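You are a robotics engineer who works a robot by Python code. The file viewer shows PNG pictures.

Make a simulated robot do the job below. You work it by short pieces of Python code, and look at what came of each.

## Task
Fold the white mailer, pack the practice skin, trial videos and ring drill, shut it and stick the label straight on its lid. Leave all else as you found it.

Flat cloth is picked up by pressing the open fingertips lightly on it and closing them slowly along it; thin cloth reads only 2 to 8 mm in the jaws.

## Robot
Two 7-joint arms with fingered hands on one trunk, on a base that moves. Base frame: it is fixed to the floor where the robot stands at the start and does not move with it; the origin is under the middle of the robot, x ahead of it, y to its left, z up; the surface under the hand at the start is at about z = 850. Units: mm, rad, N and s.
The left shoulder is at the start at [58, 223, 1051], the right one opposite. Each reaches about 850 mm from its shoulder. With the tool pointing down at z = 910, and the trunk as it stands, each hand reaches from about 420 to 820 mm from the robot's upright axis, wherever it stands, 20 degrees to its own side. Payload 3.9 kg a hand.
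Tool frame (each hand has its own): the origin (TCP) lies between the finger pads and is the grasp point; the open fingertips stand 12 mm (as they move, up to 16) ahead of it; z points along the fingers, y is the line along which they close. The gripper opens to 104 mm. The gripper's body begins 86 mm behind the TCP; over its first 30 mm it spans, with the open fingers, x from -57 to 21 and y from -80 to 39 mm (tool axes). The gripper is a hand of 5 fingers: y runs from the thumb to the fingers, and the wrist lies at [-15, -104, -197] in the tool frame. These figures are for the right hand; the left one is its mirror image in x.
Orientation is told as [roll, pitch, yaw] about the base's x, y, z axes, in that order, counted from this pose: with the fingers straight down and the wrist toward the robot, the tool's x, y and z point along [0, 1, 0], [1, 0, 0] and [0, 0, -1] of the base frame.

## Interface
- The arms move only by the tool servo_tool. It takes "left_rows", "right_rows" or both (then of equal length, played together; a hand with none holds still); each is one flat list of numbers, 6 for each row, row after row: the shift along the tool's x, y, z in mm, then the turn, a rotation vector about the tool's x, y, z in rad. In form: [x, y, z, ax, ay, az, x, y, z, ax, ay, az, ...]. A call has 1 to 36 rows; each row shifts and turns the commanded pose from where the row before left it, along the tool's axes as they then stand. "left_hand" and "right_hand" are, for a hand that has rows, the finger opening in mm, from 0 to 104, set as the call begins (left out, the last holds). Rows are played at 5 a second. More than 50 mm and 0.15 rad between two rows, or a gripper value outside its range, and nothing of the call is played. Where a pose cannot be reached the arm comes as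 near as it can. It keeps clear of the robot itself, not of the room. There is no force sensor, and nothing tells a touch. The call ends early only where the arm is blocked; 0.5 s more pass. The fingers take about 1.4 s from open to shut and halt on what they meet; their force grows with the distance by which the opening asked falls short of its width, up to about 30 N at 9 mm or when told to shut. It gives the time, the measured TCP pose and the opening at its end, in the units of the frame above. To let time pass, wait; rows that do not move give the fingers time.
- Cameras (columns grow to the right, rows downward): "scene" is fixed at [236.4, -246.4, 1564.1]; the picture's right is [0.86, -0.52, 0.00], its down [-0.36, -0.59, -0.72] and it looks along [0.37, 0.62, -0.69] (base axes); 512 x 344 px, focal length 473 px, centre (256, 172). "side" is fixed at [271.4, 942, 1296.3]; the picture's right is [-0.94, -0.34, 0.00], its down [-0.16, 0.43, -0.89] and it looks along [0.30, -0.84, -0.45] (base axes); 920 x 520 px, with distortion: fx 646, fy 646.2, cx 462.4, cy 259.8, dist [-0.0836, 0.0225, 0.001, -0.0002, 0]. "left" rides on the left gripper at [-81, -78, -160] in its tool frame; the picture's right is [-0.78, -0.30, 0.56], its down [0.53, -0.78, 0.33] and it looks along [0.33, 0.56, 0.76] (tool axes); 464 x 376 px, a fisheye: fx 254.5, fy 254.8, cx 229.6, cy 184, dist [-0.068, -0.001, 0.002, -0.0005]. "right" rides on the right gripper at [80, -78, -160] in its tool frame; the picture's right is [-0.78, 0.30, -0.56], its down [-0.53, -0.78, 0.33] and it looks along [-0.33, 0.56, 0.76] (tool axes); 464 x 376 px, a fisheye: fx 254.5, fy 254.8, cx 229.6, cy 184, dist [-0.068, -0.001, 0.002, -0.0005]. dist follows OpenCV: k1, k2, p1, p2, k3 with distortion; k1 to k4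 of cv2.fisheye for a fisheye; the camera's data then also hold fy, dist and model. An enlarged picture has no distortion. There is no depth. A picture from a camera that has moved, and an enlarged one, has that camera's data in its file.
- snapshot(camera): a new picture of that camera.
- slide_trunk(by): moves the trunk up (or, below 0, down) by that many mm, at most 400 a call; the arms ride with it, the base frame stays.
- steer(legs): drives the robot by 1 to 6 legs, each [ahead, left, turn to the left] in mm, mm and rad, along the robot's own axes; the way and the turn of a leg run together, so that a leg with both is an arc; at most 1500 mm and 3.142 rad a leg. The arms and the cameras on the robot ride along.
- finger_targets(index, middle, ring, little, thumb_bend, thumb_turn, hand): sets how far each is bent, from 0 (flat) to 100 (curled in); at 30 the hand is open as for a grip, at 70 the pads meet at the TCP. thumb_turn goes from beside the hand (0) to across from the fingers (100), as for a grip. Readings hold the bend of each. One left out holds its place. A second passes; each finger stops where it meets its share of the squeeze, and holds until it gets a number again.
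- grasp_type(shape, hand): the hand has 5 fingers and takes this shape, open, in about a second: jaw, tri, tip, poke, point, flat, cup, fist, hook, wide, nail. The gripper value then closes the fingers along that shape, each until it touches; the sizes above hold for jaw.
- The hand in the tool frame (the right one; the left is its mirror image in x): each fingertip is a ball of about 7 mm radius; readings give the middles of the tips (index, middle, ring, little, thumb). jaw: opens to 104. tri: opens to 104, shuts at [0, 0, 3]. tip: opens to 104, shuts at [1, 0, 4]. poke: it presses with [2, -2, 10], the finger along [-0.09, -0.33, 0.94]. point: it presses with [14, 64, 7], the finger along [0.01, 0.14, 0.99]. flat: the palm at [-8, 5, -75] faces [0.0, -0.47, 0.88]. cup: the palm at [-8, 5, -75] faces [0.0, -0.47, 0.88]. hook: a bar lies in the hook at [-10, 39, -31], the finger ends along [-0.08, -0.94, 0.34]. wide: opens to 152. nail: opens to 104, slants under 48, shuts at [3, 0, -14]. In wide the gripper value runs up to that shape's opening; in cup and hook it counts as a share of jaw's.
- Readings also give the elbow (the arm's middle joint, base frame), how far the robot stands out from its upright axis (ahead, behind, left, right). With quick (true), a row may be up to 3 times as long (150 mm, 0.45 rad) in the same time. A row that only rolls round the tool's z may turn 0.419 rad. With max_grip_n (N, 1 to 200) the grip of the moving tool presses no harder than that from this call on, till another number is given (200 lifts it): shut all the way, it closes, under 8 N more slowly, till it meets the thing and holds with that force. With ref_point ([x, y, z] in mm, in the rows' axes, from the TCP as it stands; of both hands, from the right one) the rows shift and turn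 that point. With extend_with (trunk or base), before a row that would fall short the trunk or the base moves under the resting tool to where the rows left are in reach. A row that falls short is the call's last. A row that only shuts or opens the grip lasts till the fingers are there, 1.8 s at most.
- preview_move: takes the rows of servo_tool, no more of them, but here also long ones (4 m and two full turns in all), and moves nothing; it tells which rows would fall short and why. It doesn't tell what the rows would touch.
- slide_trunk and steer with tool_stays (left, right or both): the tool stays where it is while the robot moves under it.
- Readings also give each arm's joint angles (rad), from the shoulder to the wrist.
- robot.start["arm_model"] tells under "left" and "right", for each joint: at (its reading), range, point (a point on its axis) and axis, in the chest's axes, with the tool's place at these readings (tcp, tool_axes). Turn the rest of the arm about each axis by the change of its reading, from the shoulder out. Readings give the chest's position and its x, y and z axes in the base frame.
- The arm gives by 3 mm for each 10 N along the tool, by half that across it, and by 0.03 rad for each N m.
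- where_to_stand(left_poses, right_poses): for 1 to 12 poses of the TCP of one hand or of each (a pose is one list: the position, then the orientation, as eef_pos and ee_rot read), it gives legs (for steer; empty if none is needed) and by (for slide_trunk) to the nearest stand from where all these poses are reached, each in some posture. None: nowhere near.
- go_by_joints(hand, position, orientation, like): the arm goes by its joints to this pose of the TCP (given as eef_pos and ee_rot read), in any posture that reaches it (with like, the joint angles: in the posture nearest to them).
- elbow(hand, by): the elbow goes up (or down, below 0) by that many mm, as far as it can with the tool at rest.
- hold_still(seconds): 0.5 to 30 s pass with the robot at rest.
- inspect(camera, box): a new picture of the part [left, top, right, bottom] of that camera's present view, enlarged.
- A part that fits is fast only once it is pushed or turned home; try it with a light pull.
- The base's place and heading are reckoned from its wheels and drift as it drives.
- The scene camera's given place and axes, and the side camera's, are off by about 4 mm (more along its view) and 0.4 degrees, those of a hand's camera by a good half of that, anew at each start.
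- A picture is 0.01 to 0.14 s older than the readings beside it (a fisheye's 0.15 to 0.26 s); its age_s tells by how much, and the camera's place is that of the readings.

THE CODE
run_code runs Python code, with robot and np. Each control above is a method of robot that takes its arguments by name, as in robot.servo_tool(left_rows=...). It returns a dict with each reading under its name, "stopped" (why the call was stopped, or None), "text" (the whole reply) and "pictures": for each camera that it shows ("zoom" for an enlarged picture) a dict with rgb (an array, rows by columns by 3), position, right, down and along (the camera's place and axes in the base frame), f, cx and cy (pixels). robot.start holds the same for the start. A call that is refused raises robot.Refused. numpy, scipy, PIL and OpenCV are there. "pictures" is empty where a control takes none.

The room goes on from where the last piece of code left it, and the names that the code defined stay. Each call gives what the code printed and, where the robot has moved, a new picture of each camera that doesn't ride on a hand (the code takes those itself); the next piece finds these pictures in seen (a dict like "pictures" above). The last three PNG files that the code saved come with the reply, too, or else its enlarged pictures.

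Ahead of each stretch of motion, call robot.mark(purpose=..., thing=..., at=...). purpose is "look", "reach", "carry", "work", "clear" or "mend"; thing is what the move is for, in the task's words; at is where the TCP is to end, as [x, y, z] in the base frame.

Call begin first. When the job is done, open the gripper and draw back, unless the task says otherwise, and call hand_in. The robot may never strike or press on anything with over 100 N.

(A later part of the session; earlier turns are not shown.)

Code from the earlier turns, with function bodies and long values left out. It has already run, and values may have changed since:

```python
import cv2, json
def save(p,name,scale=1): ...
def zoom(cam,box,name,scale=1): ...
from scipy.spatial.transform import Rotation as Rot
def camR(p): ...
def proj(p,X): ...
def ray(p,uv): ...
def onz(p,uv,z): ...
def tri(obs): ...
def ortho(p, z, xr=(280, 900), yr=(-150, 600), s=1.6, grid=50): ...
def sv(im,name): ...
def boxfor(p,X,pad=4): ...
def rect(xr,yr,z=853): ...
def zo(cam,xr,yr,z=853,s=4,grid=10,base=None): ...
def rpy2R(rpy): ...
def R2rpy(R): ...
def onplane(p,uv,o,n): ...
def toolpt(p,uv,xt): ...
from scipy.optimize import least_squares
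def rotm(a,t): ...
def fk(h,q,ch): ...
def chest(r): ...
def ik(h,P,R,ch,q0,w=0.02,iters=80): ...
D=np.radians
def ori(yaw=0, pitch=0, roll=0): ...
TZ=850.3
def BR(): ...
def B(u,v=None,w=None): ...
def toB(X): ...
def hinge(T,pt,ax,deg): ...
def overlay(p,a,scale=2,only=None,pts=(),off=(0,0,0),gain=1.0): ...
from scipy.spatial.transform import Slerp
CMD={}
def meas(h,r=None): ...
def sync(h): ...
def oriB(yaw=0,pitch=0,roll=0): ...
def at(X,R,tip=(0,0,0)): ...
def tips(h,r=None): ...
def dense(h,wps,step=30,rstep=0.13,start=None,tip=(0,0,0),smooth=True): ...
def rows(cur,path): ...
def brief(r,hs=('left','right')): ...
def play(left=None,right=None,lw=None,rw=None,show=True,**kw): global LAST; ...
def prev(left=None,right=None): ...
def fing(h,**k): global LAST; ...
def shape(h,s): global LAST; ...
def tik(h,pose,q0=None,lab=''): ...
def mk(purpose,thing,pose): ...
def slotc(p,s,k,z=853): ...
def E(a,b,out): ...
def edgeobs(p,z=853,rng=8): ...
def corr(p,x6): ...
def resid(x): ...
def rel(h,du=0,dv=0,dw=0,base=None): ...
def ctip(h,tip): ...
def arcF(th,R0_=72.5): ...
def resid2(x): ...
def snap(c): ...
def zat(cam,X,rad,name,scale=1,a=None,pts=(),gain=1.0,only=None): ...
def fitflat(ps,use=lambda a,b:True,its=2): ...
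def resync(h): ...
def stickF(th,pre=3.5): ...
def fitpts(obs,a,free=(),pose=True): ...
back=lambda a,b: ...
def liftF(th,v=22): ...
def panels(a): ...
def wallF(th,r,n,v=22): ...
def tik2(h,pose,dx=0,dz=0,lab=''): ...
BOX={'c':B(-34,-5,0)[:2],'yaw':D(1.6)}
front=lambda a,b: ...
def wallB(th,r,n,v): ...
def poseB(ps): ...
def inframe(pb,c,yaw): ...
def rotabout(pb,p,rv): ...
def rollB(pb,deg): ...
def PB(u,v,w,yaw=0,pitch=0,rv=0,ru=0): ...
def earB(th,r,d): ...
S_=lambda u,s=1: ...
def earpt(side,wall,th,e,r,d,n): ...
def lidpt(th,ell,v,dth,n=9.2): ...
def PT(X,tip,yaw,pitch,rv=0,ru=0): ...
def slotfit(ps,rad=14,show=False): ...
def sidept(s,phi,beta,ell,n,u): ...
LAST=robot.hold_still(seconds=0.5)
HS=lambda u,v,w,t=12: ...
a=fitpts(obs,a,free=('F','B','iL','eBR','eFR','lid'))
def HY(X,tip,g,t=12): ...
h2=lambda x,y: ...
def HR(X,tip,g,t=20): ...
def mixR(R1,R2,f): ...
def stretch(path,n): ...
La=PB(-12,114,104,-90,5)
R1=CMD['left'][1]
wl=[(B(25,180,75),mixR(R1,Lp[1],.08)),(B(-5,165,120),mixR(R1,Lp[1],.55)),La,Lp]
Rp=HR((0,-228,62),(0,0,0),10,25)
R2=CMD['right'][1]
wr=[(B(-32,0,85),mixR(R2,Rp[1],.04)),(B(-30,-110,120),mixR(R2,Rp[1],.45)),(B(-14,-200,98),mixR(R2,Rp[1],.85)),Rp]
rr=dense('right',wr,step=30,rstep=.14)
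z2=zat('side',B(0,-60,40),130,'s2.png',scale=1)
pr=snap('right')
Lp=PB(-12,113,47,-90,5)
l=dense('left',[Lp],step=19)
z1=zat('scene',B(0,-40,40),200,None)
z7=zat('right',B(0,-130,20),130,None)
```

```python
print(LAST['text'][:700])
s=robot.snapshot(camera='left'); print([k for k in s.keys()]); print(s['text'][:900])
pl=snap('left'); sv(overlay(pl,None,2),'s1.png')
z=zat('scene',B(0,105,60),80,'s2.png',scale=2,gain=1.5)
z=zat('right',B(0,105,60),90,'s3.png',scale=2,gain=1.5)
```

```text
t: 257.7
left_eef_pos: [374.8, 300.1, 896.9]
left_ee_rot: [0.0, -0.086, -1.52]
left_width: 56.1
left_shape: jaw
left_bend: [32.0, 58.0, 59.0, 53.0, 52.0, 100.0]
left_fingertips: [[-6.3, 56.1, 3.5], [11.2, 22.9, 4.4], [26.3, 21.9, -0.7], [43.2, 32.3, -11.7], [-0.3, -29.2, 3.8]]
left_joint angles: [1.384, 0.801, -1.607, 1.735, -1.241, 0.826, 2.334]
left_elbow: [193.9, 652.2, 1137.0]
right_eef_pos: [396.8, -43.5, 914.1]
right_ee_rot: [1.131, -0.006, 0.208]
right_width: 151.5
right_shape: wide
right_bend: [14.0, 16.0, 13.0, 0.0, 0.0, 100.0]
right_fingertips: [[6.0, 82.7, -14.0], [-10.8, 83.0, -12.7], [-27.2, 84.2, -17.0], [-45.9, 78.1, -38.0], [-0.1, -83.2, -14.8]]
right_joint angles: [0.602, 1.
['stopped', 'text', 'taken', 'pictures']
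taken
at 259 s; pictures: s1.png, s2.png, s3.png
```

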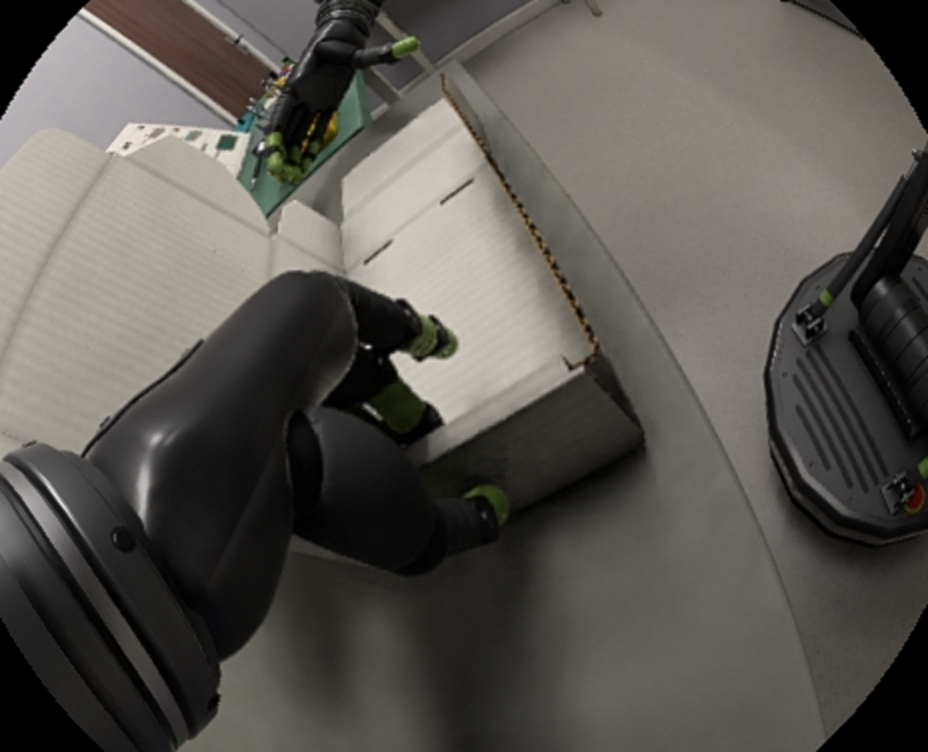

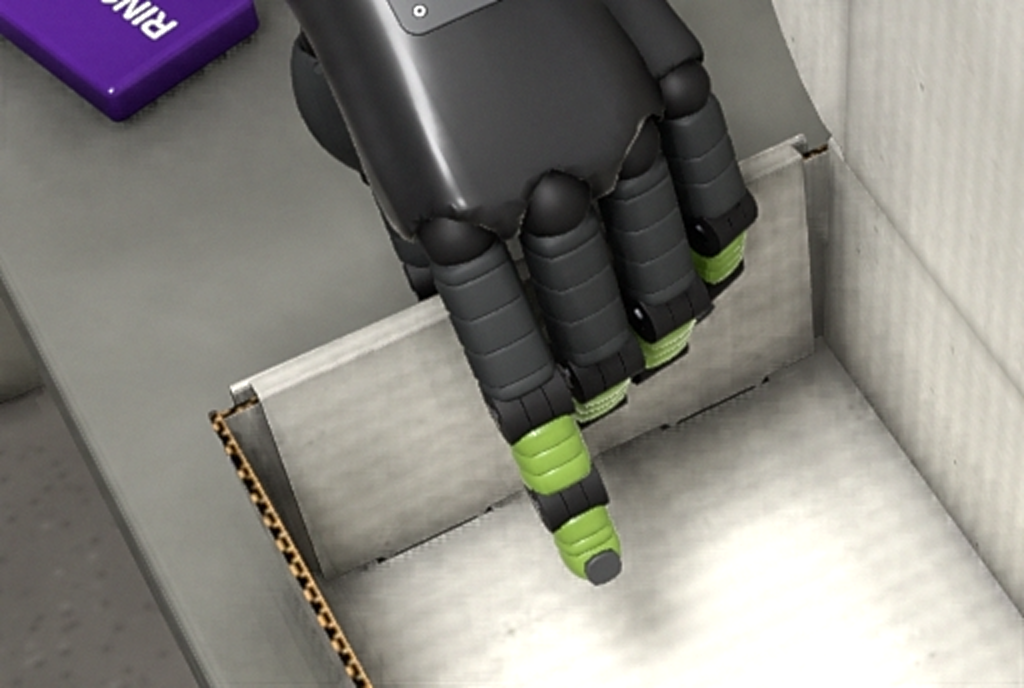

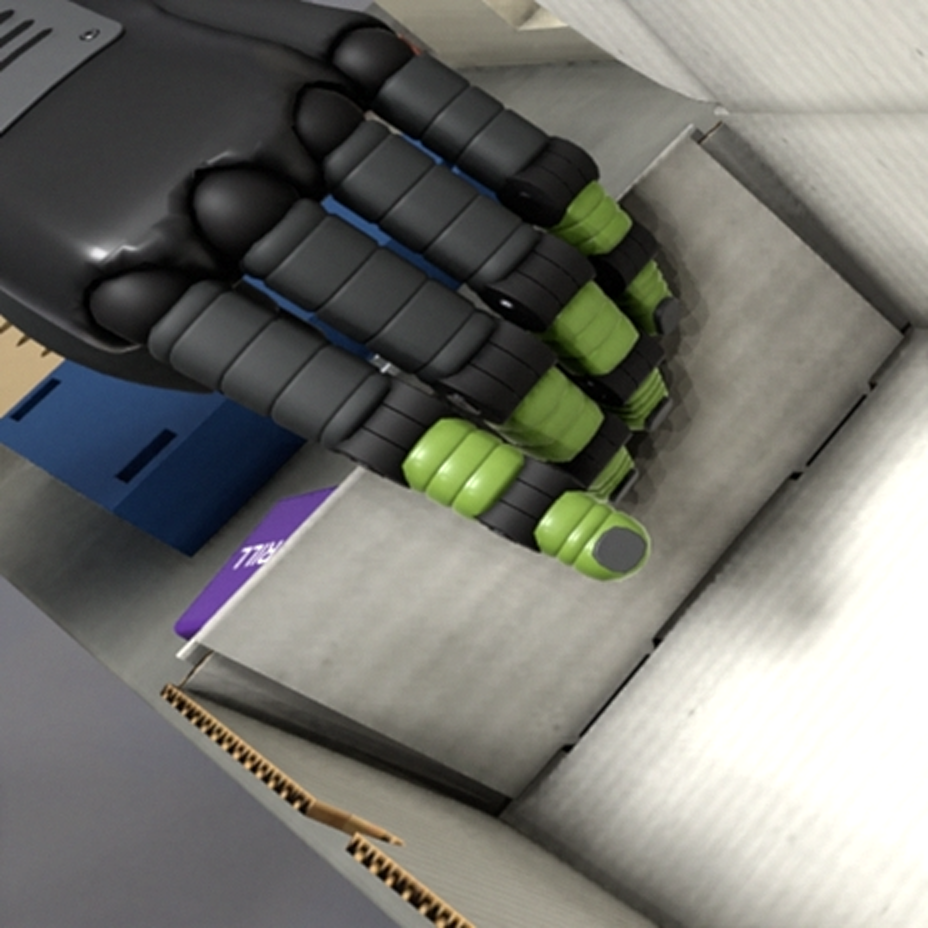

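```python
mk('work','white mailer: hold left wall',CMD['left'])
fing('left',index=75)
brief(LAST,['left']); print(toB(tips('left')).round(1))
z=zat('right',B(0,105,60),90,'s1.png',scale=1,gain=1.5)
```

```text
left [62.0, 70.0, 57.0, 56.0, 62.0, 100.0] [[-7.0, 11.9, 5.5], [11.6, 5.3, 5.1], [28.2, 25.7, 0.2], [41.8, 26.7, -11.9], [0.3, -16.4, 1.9]] None
t 260.0 stopped None
  left box [ -4.7 108.7  47.1] rpy [  0.1  -5.  -86.6] meas-cmd [ 0.8 -0.4  0.1] [-0.  -0.1  0.6] w 14.6 bend [62.0, 70.0, 57.0, 56.0, 62.0, 100.0] q [ 1.39  0.81 -1.61  1.74 -1.25  0.82  2.35]
[[-11.9  96.4  42.7]
 [  6.8 102.8  42.5]
 [ 23.1  82.6  49.2]
 [ 36.7  82.5  61.4]
 [ -4.2 124.8  43.8]]
at 260 s; pictures: scene, side, s1.png
```

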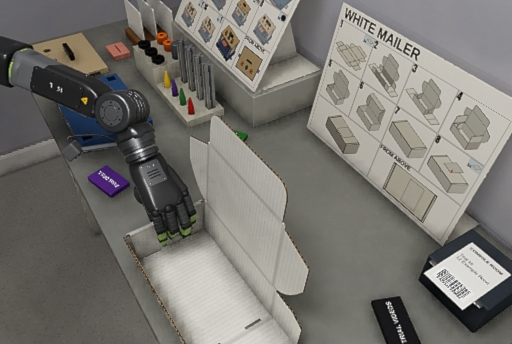

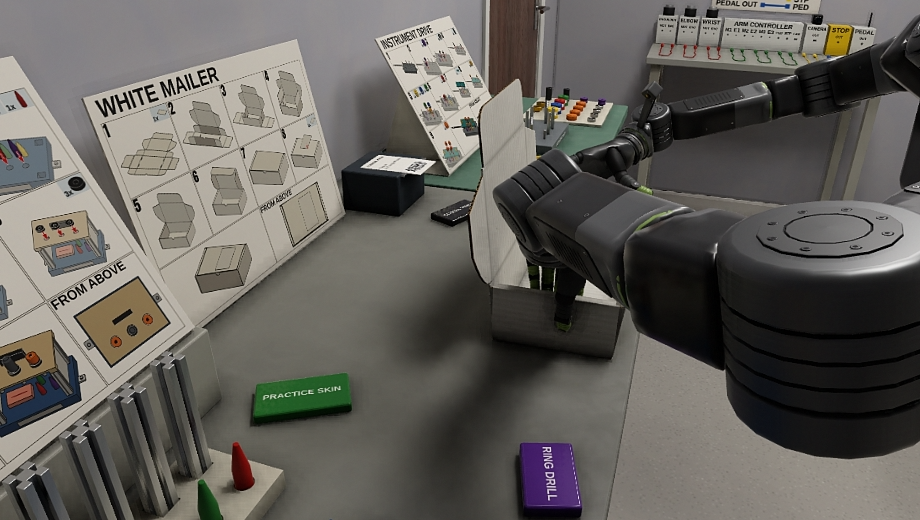

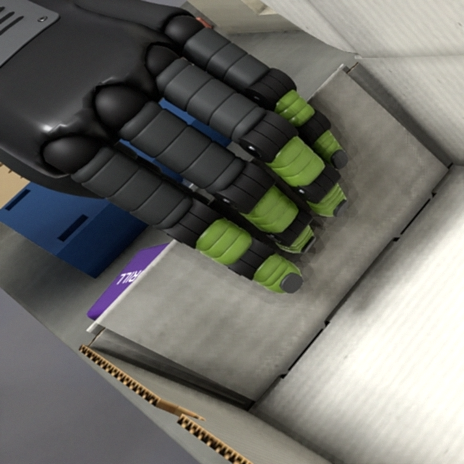

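```python
fing('left',index=78,ring=78,little=78)
brief(LAST,['left']); print(toB(tips('left')).round(1))
pl=snap('left'); z7=zat('right',B(0,-130,20),130,None); z8=zat('left',B(0,-130,20),130,None); z1=zat('scene',B(0,-40,40),200,None)
def slots(p,rad=14):
    g=np.asarray(p['rgb']).astype(np.float32).mean(2); out=[]
    for k in (1,-1):
        s=-1; uu=np.arange(k*38-15-rad,k*38+15+rad,.5); vv=np.arange(s*109-rad,s*109+rad,.5); U,V=np.meshgrid(uu,vv)
        uv=proj(p,B(np.c_[U.ravel(),V.ravel(),np.full(U.size,1.8)])).astype(np.float32)-.5
        im=cv2.remap(g,uv[:,0].reshape(U.shape),uv[:,1].reshape(U.shape),cv2.INTER_LINEAR)
        bg=cv2.morphologyEx(im,cv2.MORPH_CLOSE,np.ones((21,1),np.uint8)); d=(bg-im)/np.maximum(bg,1)
        n,lab,st,cen=cv2.connectedComponentsWithStats((d>max(.18,.45*np.percentile(d,98))).astype(np.uint8))
        for i in range(1,n):
            if 50<=st[i,2]<=70 and st[i,3]<24 and st[i,4]>120:
                m=lab==i; out.append(B(U[m].mean(),V[m].mean(),0)[:2].round(1))
    return out
for n,p in [('R',z7),('L',z8),('S',z1)]: print(n,slots(p))
sv(overlay(z7,None,1),'s1.png'); sv(overlay(z8,None,2),'s2.png')
```

```text
left [72.0, 71.0, 78.0, 78.0, 61.0, 99.0] [[-6.4, 2.9, 1.2], [10.7, 2.0, 2.4], [25.9, -8.5, -15.4], [34.9, -6.7, -24.3], [-3.6, -20.2, 2.7]] None
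t 261.3 stopped None
  left box [ -4.6 108.6  47. ] rpy [ -0.1  -4.7 -86.7] meas-cmd [ 0.9 -0.4  0. ] [0.3 0.1 0.6] w 7.9 bend [72.0, 71.0, 78.0, 78.0, 61.0, 99.0] q [ 1.39  0.8  -1.61  1.74 -1.25  0.82  2.35]
[[-11.1 105.8  46. ]
 [  6.  106.3  44.8]
 [ 21.4 118.   61.6]
 [ 30.4 116.8  70.6]
 [ -7.9 128.6  42.7]]
R []
L [array([444.3,  96.9])]
S []
at 261 s; pictures: scene, side, s1.png, s2.png
```

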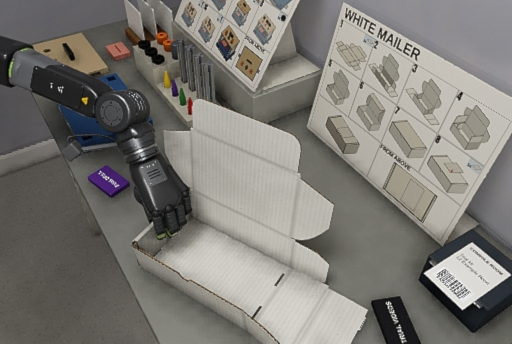

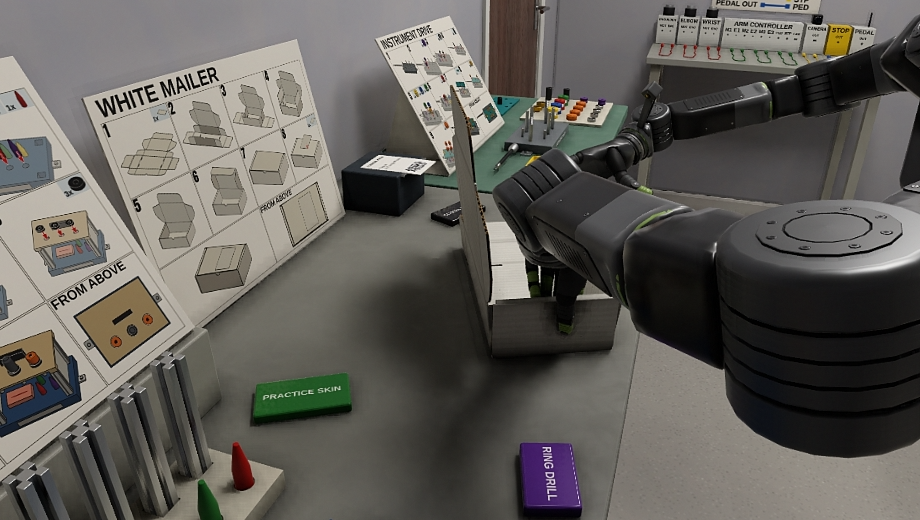

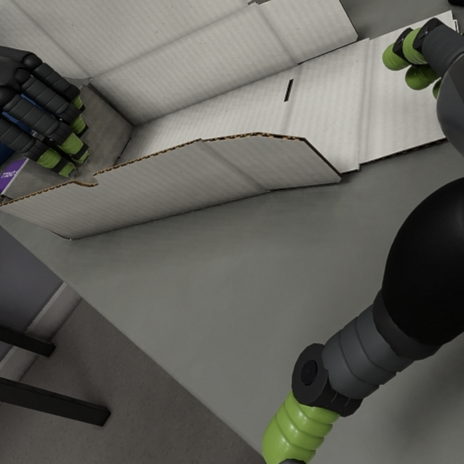

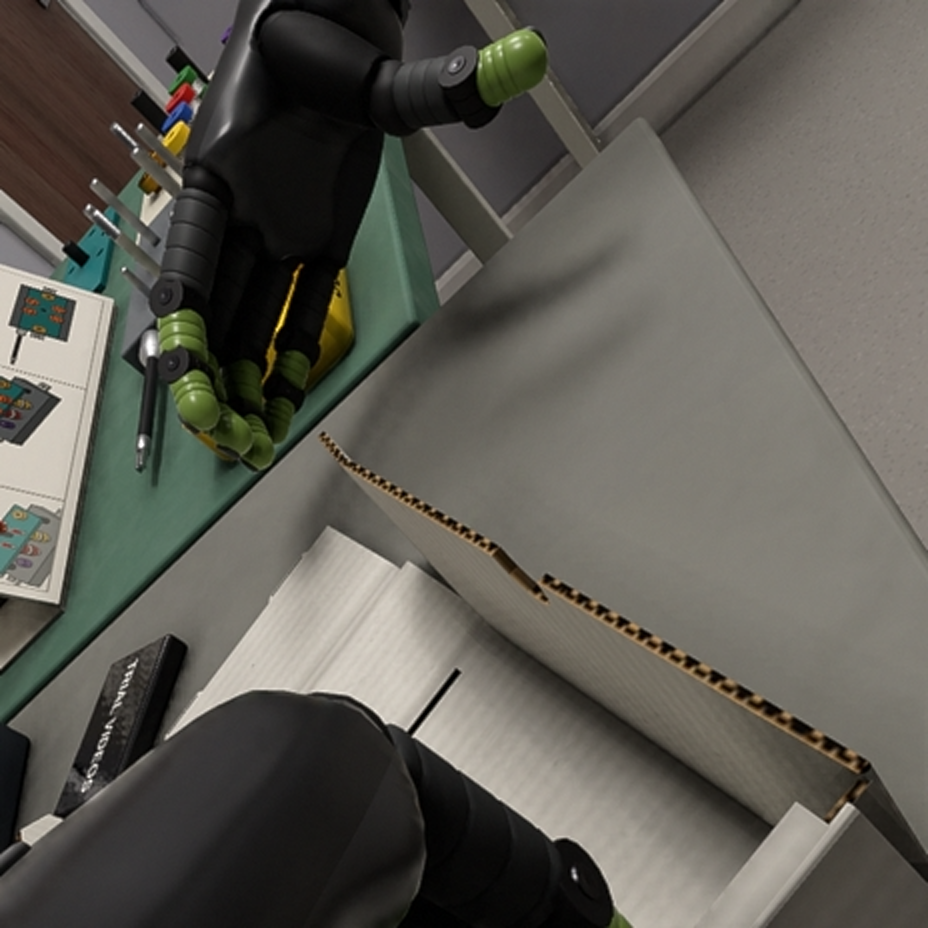

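```python
z1=zat('scene',[470,170,900],200,'s1.png',scale=2)
z2=zat('side',[400,300,900],130,'s2.png',scale=1,gain=1.3)
z9=zat('right',B(20,90,50),110,'s3.png',scale=2,gain=1.2)
```

```text
at 261 s; pictures: s1.png, s2.png, s3.png
```

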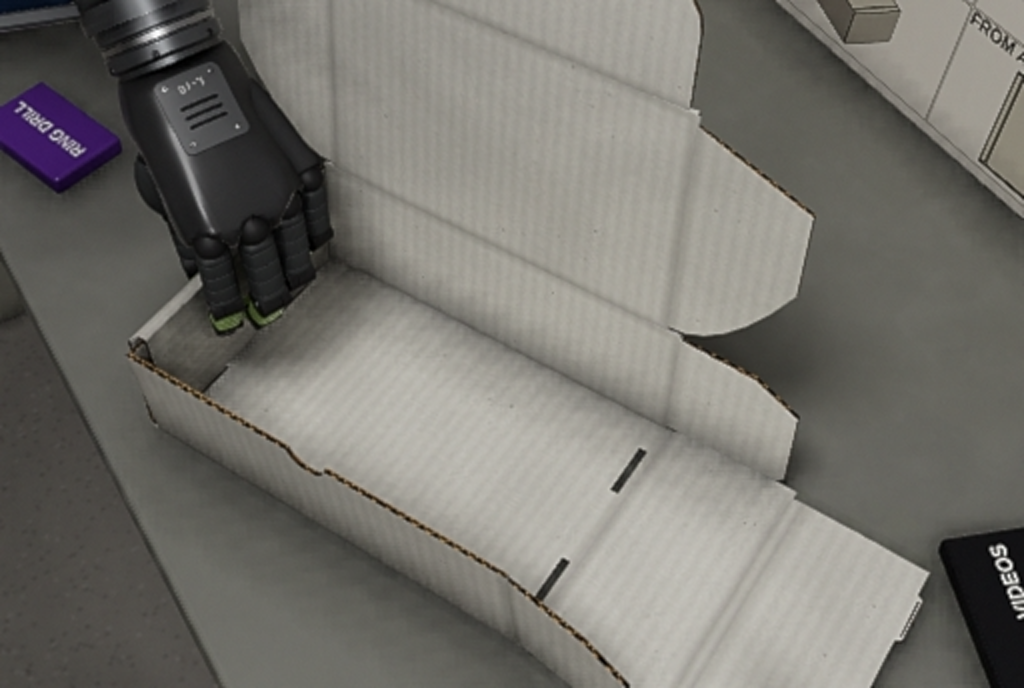

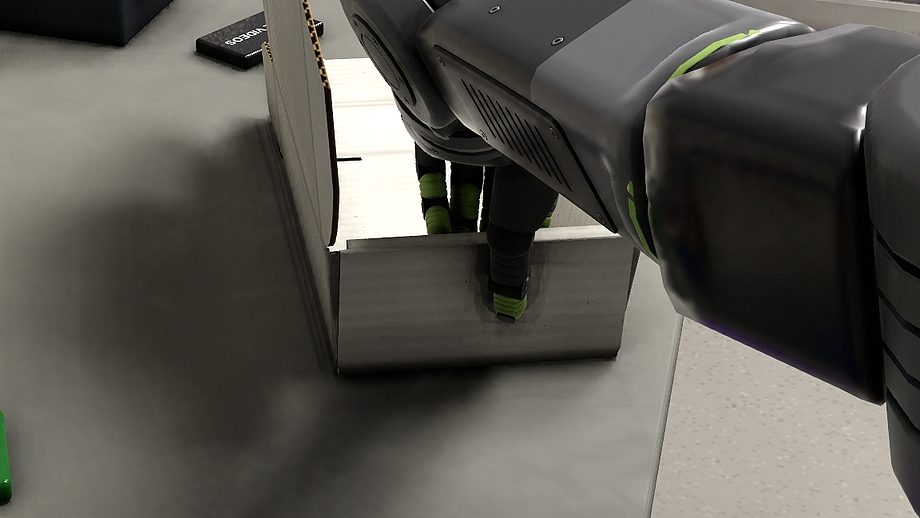

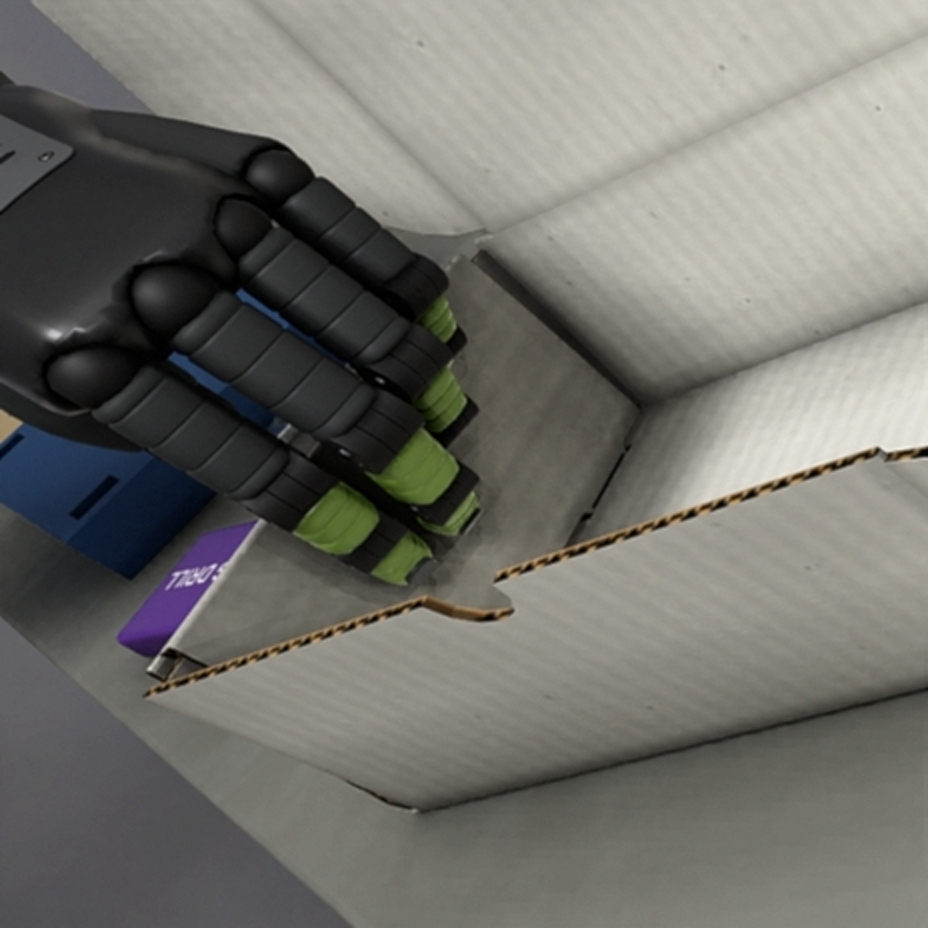

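```python
def fit6(obs,x0=None):
    def T6(t): return Rot.from_euler('xyz',np.radians(t[3:])).as_matrix(),np.r_[t[0],t[1],TZ+t[2]]
    def f(t):
        Q,c=T6(t); out=[]
        for p,uv,X in obs:
            d=ray(p,uv)[0]; e=c+Q@np.array(X,float)-p['position']; out+=list(e-d*(e@d))
        return out
    s=least_squares(f,x0 if x0 is not None else np.r_[BOX['c'],0,0,0,np.degrees(BOX['yaw'])])
    print('fit6',s.x.round(1),np.linalg.norm(np.reshape(s.fun,(-1,3)),axis=1).round(1)); return T6(s.x)
Q6,c6=fit6([(z1,h2(643,451),(53,-109,2.5)),(z1,h2(616,490),(23,-109,2.5)),(z1,h2(566,560),(-23,-109,2.5)),(z1,h2(157,427),(-73,113,0.5)),
 (z2,(338,373),(73,117,1)),(z2,(617,356),(-73,117,1)),(z2,(341,252),(73,117.5,74.5)),(z2,(361,158),(23,-109,2.5)),
 (z9,h2(415,811),(-73,113,0.5)),(z9,h2(640,405),(70.7,111,2.5)),(z8,(458/2,670/2),(-53,-109,2.5))],x0=np.r_[430,200,10,-5,0,25])
for n,X in [('panel end B',(66,-262,0)),('panel end F',(-66,-262,0)),('LF',(-73,117,0)),('LB',(73,117,0)),('RF',(-73,-115,0)),('RB',(73,-115,0))]: print(n,(c6+Q6@np.array(X)).round(0))
print(((tips('left')-c6)@Q6).round(1))
```

```text
fit6 [434.6 214.6   1.5   0.2  -0.1  26.2] [1.1 1.6 0.8 0.3 1.  1.4 2.5 0.9 1.5 2.  1.4]
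panel end B [610.   9. 851.]
panel end F [491. -50. 851.]
LF [317. 287. 852.]
LB [448. 352. 852.]
RF [420.  79. 851.]
RB [551. 144. 852.]
[[-22.9 103.2  44.3]
 [ -6.9  97.3  43. ]
 [ 11.8 102.4  59.9]
 [ 19.7  97.9  68.9]
 [-11.4 123.2  40.9]]
at 261 s; pictures: none, as the robot has not moved
```

```python
BOX['c']=c6[:2].copy(); BOX['yaw']=D(26.2)
GL=poseB(CMD['left'])     # left hand in box frame
def Lfor(c,yaw,tilt=0,lift=0):
    pb=rotabout(GL,(0,117.5,0),[-D(tilt),0,0]); pb=(pb[0]+[0,0,lift],pb[1]); return inframe(pb,np.array(c,float),D(yaw))
tgt=Lfor((390,189),1)
tik2('left',tgt,lab='back'); tik2('left',Lfor((390,189),1,18),lab='tilt')
l=dense('left',[tgt],step=10,rstep=.06)
mk('mend','white mailer: turn it back square',tgt)
r=play(left=l)
BOX['c']=np.array([390.,189]); BOX['yaw']=D(1)
z7=zat('right',B(0,-130,20),130,None); z8=zat('left',B(0,-130,20),130,None); z1=zat('scene',B(0,-40,40),200,None)
for n,p in [('R',z7),('L',z8),('S',z1)]: print(n,slots(p))
sv(overlay(z7,a,2),'s1.png'); sv(overlay(z8,a,2),'s2.png')
```

```text
back left ok 0.83 [ 1.34  0.65 -1.51  1.5  -1.06  1.18  1.85] el [ 220.  613. 1123.] wr [ 432.  399. 1085.]
tilt left ok 0.84 [ 1.17  0.76 -1.37  1.45 -0.82  1.17  1.51] el [ 187.  641. 1092.] wr [ 431.  467. 1045.]
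t 263.5 stopped None
  left box [-22.5  95.7  47.1] rpy [  -0.3   -4.9 -112.1] meas-cmd [-0.4 -2.2  0.1] [0.2 0.2 0.4] w 8.6 bend [72.0, 71.0, 80.0, 78.0, 60.0, 98.0] q [ 1.36  0.65 -1.53  1.51 -1.05  1.16  1.86]
R []
L []
S []
at 263 s; pictures: scene, side, s1.png, s2.png
```

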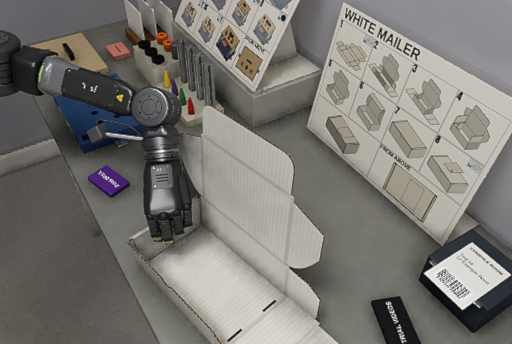

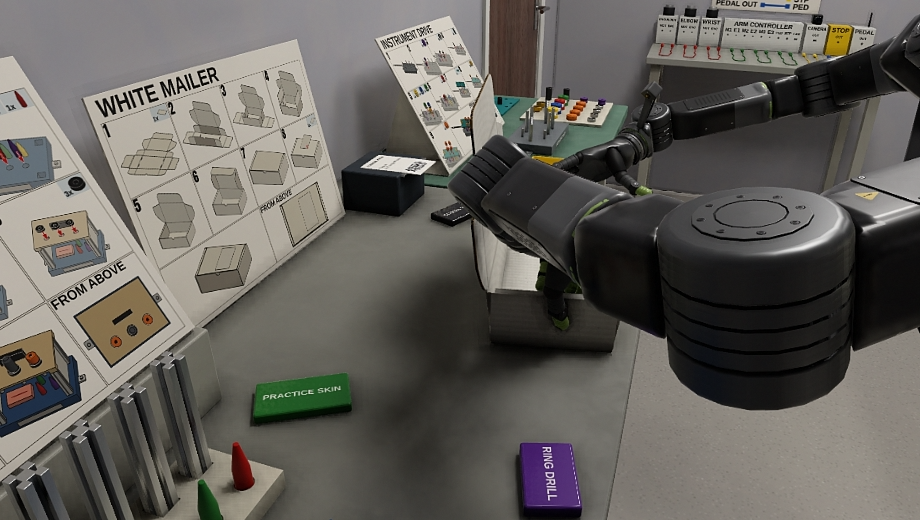

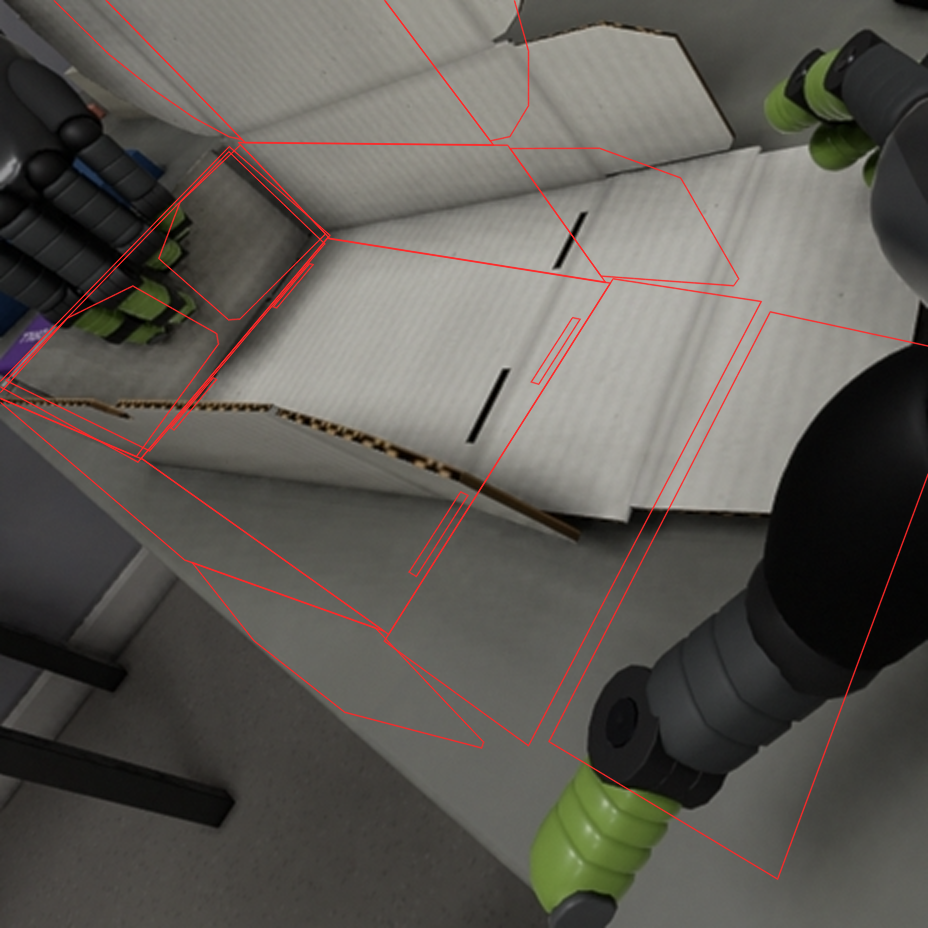

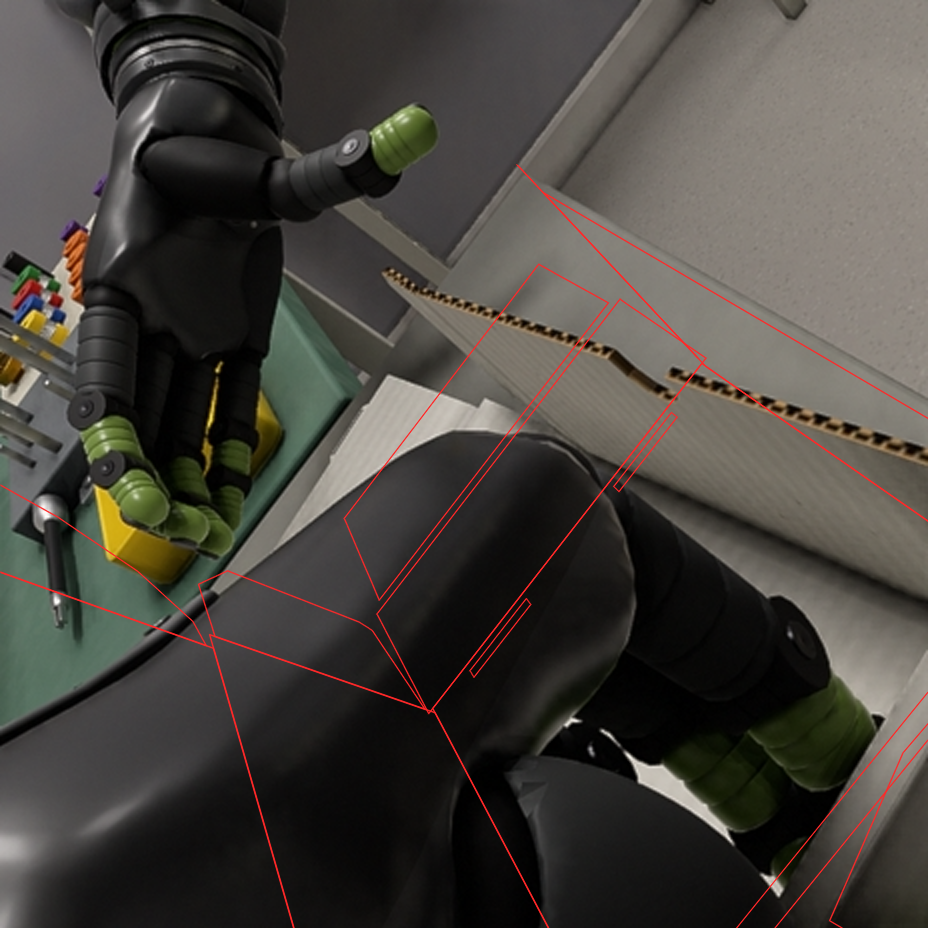

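```python
_=fitpts([(z7,h2(585,213),None,S_(53,-1)),(z7,h2(557,267),None,S_(23,-1)),(z7,h2(507,370),None,S_(-23,-1)),(z7,h2(471,441),None,S_(-53,-1)),(z7,h2(322,232),None,(70.7,111,2.5)),(z7,h2(628,521),None,(-73,-187,0)),(z7,h2(760,148),None,(73,-187,2.5))],a,[],True)
z1=zat('scene',B(0,0,40),200,'s1.png',scale=2,a=a)
print(slots(z1),slots(z7)); print(toB(tips('left')).round(1))
```

```text
box [418.9 208.6] 11.71 {} [2.3 2.5 2.7 3.1 5.9 2.2 7. ]
[array([475.5, 100.1]), array([400.3,  84.4])] [array([481.3, 114.1]), array([401.4,  97. ])]
[[-35.1  89.8  45.8]
 [-21.6  82.   44.8]
 [ -0.4  90.   65.7]
 [  5.7  77.3  70.1]
 [-21.7 110.2  41.4]]
at 263 s; pictures: s1.png
```

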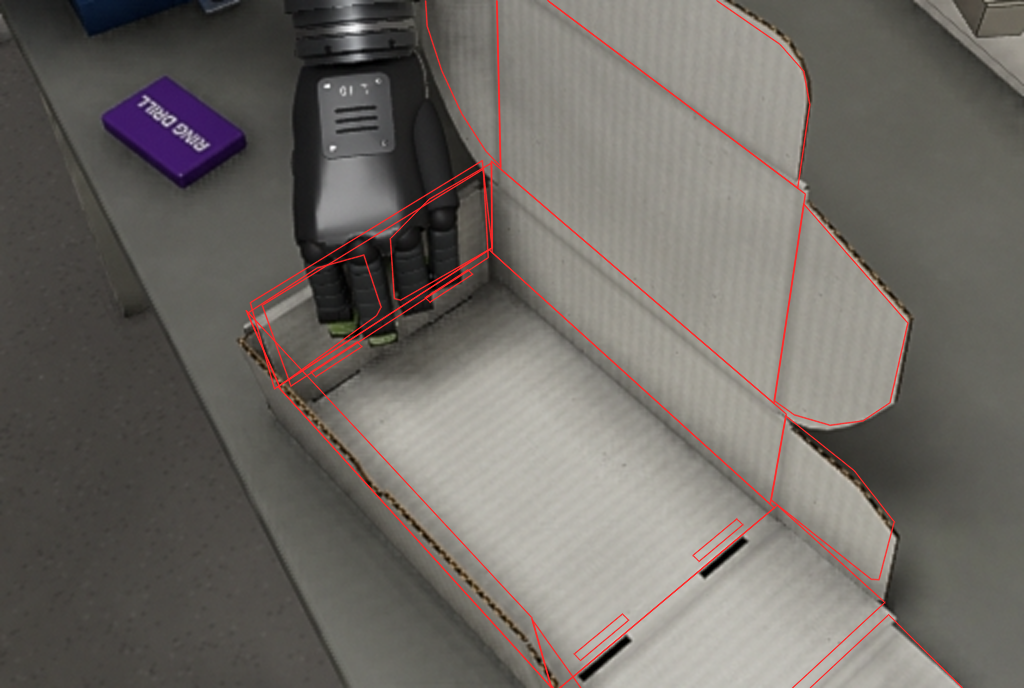

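```python
Q6,c6=fit6([(z7,h2(585,213),S_(53,-1)),(z7,h2(557,267),S_(23,-1)),(z7,h2(507,370),S_(-23,-1)),(z7,h2(471,441),S_(-53,-1)),(z7,h2(322,232),(70.7,111,2.5)),
 (z1,h2(745,540),S_(53,-1)),(z1,h2(701,574),S_(23,-1)),(z1,h2(629,639),S_(-23,-1)),(z1,h2(581,678),S_(-53,-1)),(z1,h2(490,278),(70.7,111,2.5)),(z1,h2(275,417),(-73,113,.5))])
print(((tips('left')-c6)@Q6).round(1))
```

```text
fit6 [412.1 192.6   7.7  -3.1   0.8  11.8] [1.  1.1 0.4 1.1 3.  1.4 0.8 1.2 0.9 2.9 0.7]
[[-25.7 101.9  43.3]
 [-12.1  94.2  42.1]
 [  8.7 101.   63.6]
 [ 14.8  88.   67.5]
 [-12.2 122.5  40.2]]
at 263 s; pictures: none, as the robot has not moved
```

```python
BOX['c']=c6[:2].copy(); BOX['yaw']=D(11.8)
Lp=PB(-14,112.5,46,-90,3)
mk('mend','white mailer: hold left wall',Lp)
r=play(left=dense('left',[Lp],step=8,rstep=.06),lw=44)
print(toB(tips('left')).round(1))
r=play(left=[Lp],lw=0)
print(toB(tips('left')).round(1))
z7=zat('right',B(0,-130,20),130,None); z1=zat('scene',B(0,-40,40),200,None)
for n,p in [('R',z7),('S',z1)]: print(n,slots(p))
sv(overlay(z7,a,2),'s1.png'); sv(overlay(z1,a,2),'s2.png')
```

```text
t 265.8 stopped None
  left box [-13.5 109.9  46.1] rpy [  0.   -3.2 -78. ] meas-cmd [ 0.5 -2.6  0.1] [-0.1 -0.   0.2] w 43.2 bend [54.0, 53.0, 53.0, 53.0, 54.0, 100.0] q [ 1.42  0.81 -1.66  1.81 -1.41  0.74  2.63]
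[[-19.4  81.2  43.4]
 [ -2.4  81.   43.7]
 [ 13.2  81.5  48.3]
 [ 29.3  79.5  59.3]
 [-13.7 139.2  41.2]]
t 267.8 stopped None
  left box [-13.8 109.7  45.8] rpy [  0.   -3.2 -78.1] meas-cmd [ 0.2 -2.8 -0.2] [-0.1 -0.   0.1] w 3.3 bend [67.0, 69.0, 70.0, 71.0, 69.0, 100.0] q [ 1.42  0.81 -1.66  1.8  -1.41  0.74  2.62]
[[-18.   99.7  42.2]
 [ -3.3 100.   42.1]
 [ 15.1 101.5  46.4]
 [ 27.8 102.5  59.6]
 [-15.1 116.5  42.4]]
R [array([474.1,  97.5]), array([399. ,  81.2])]
S []
at 268 s; pictures: scene, side, s1.png, s2.png
```

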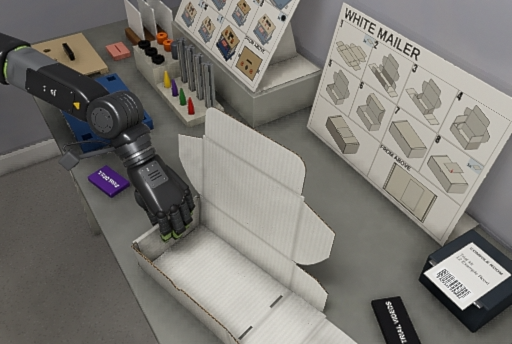

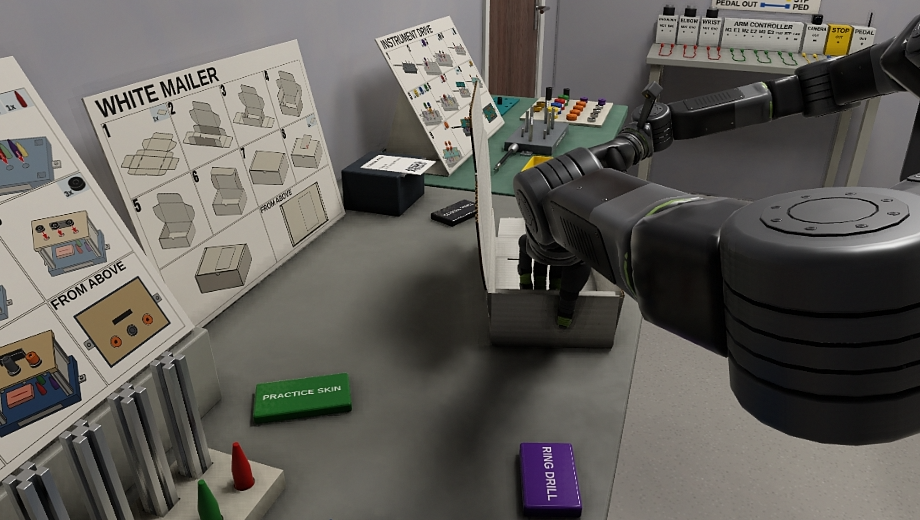

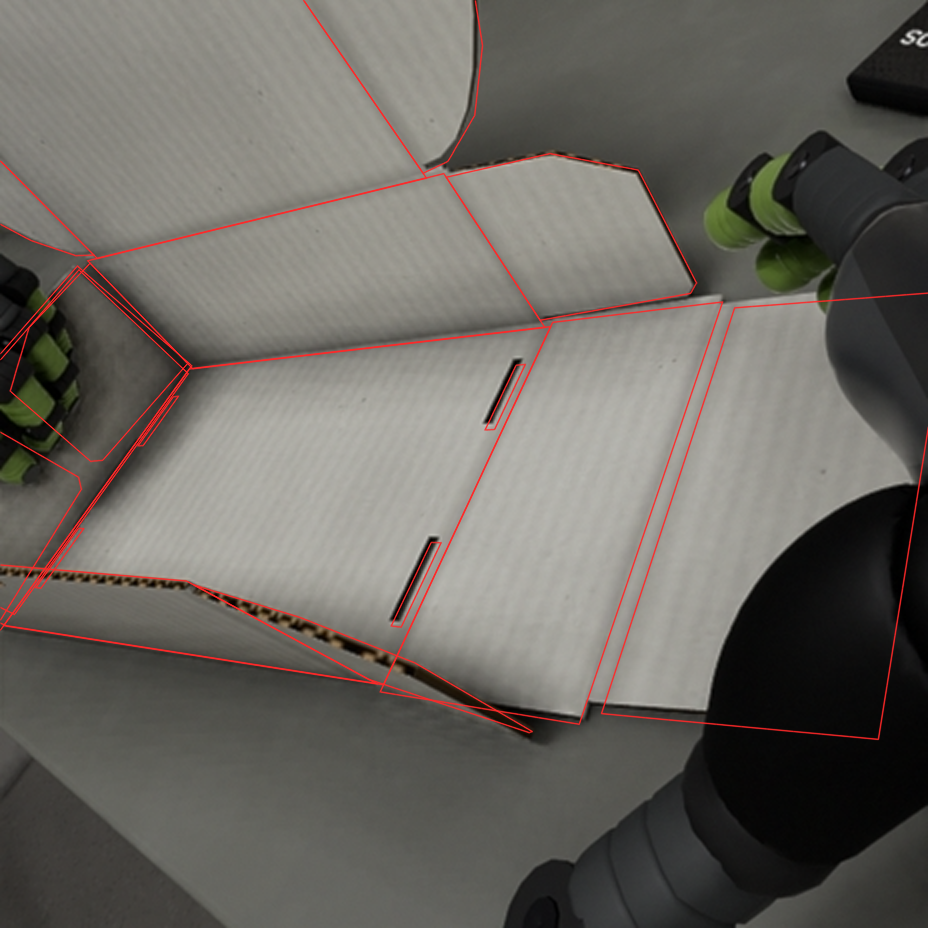

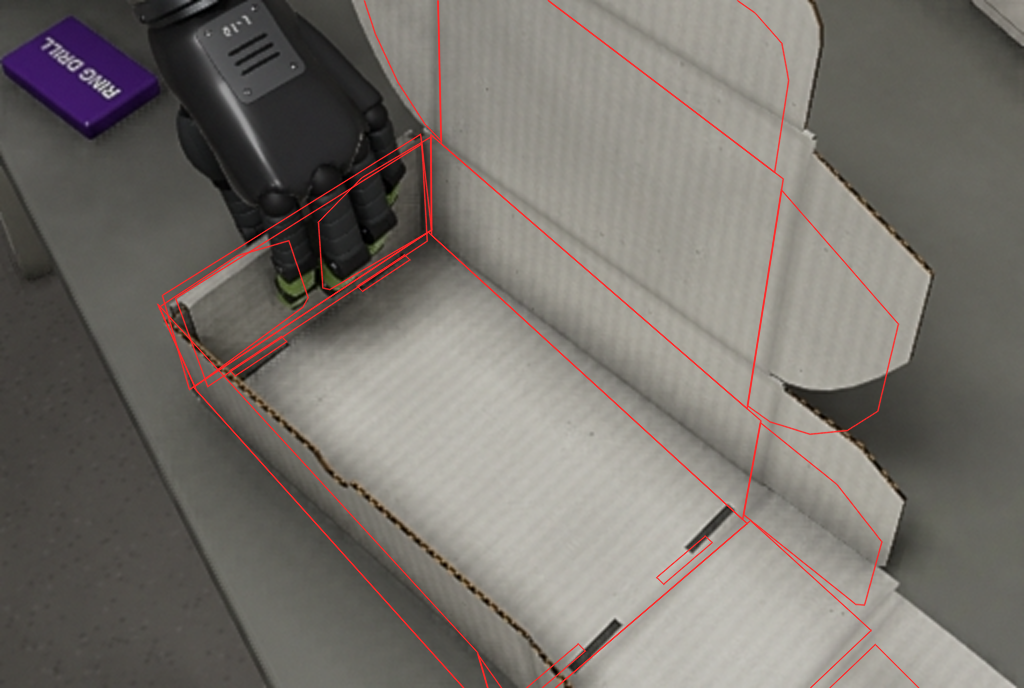

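```python
z7=zat('right',B(20,-130,20),130,None); z1=zat('scene',B(20,-40,40),200,None)
for n,p in [('R',z7),('S',z1)]: print(n,slots(p,rad=32))
sv(overlay(z7,None,2),'s1.png'); sv(overlay(z1,None,2),'s2.png')
```

```text
R [array([474. ,  97.5]), array([399.3,  81.3])]
S [array([489.6, 101.1]), array([417.4,  79.2])]
at 268 s; pictures: s1.png, s2.png
```

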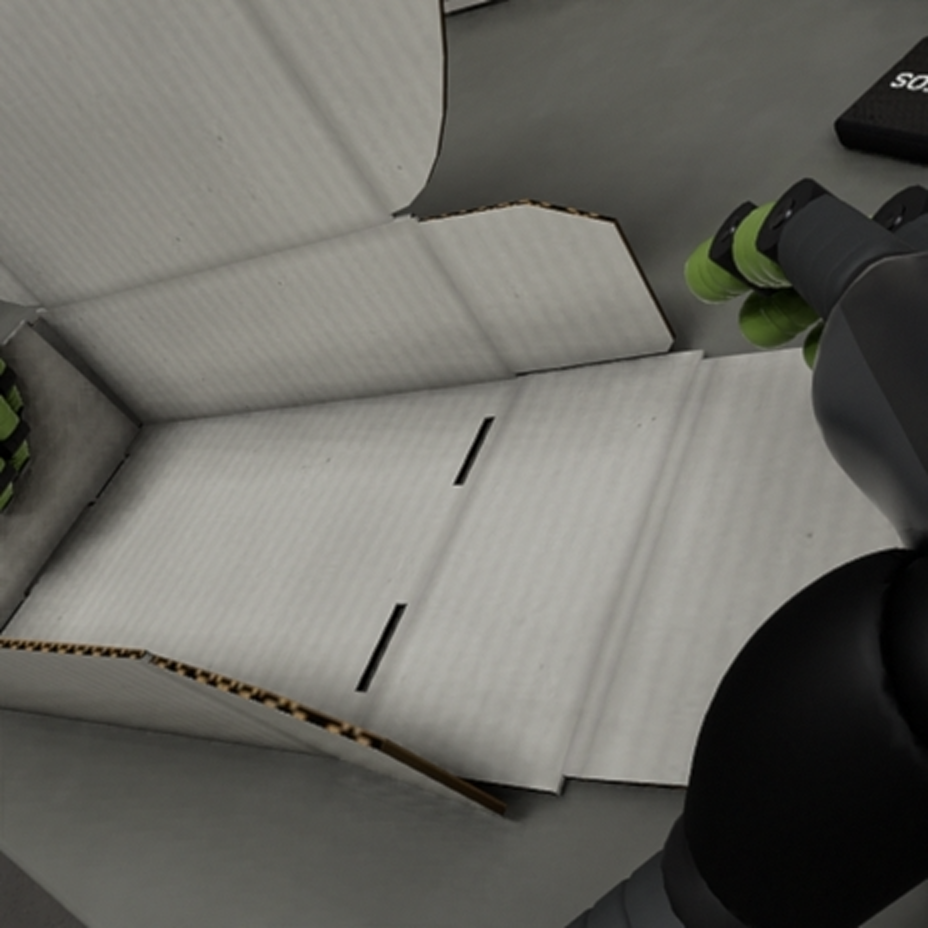

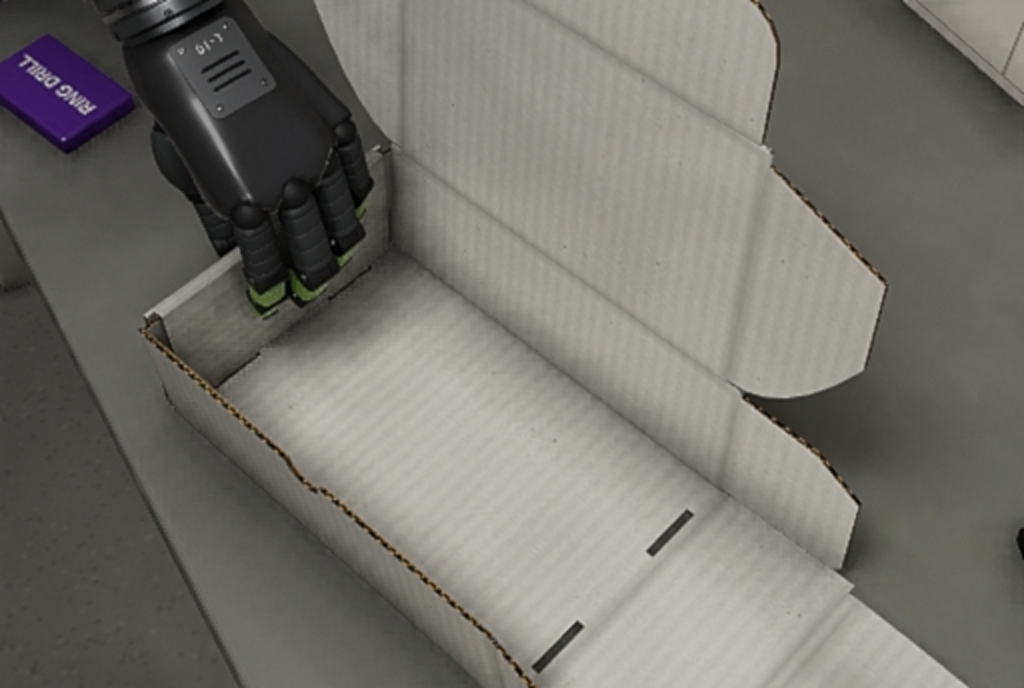

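```python
LAST=robot.hold_still(seconds=0.8); brief(LAST,['left']); print(toB(tips('left')).round(1))
z7=zat('right',B(20,-130,20),150,None); z1=zat('scene',B(20,-40,40),200,None)
for n,p in [('R',z7),('S',z1)]: print(n,slots(p,rad=32))
sv(overlay(z7,None,2),'s1.png'); sv(overlay(z1,None,2),'s2.png')
```

```text
t 268.6 stopped None
  left box [-13.7 109.8  45.7] rpy [  0.   -3.2 -78.1] meas-cmd [ 0.3 -2.7 -0.3] [-0.1 -0.   0.1] w 2.0 bend [67.0, 70.0, 71.0, 71.0, 69.0, 100.0] q [ 1.42  0.81 -1.66  1.8  -1.41  0.74  2.62]
[[-18.8  99.3  42.3]
 [ -3.4 101.6  42.6]
 [ 12.9 103.8  47.6]
 [ 28.  103.9  58.8]
 [-16.1 118.   41.9]]
R []
S [array([438.4,  83.7])]
at 269 s; pictures: scene, side, s1.png, s2.png
```

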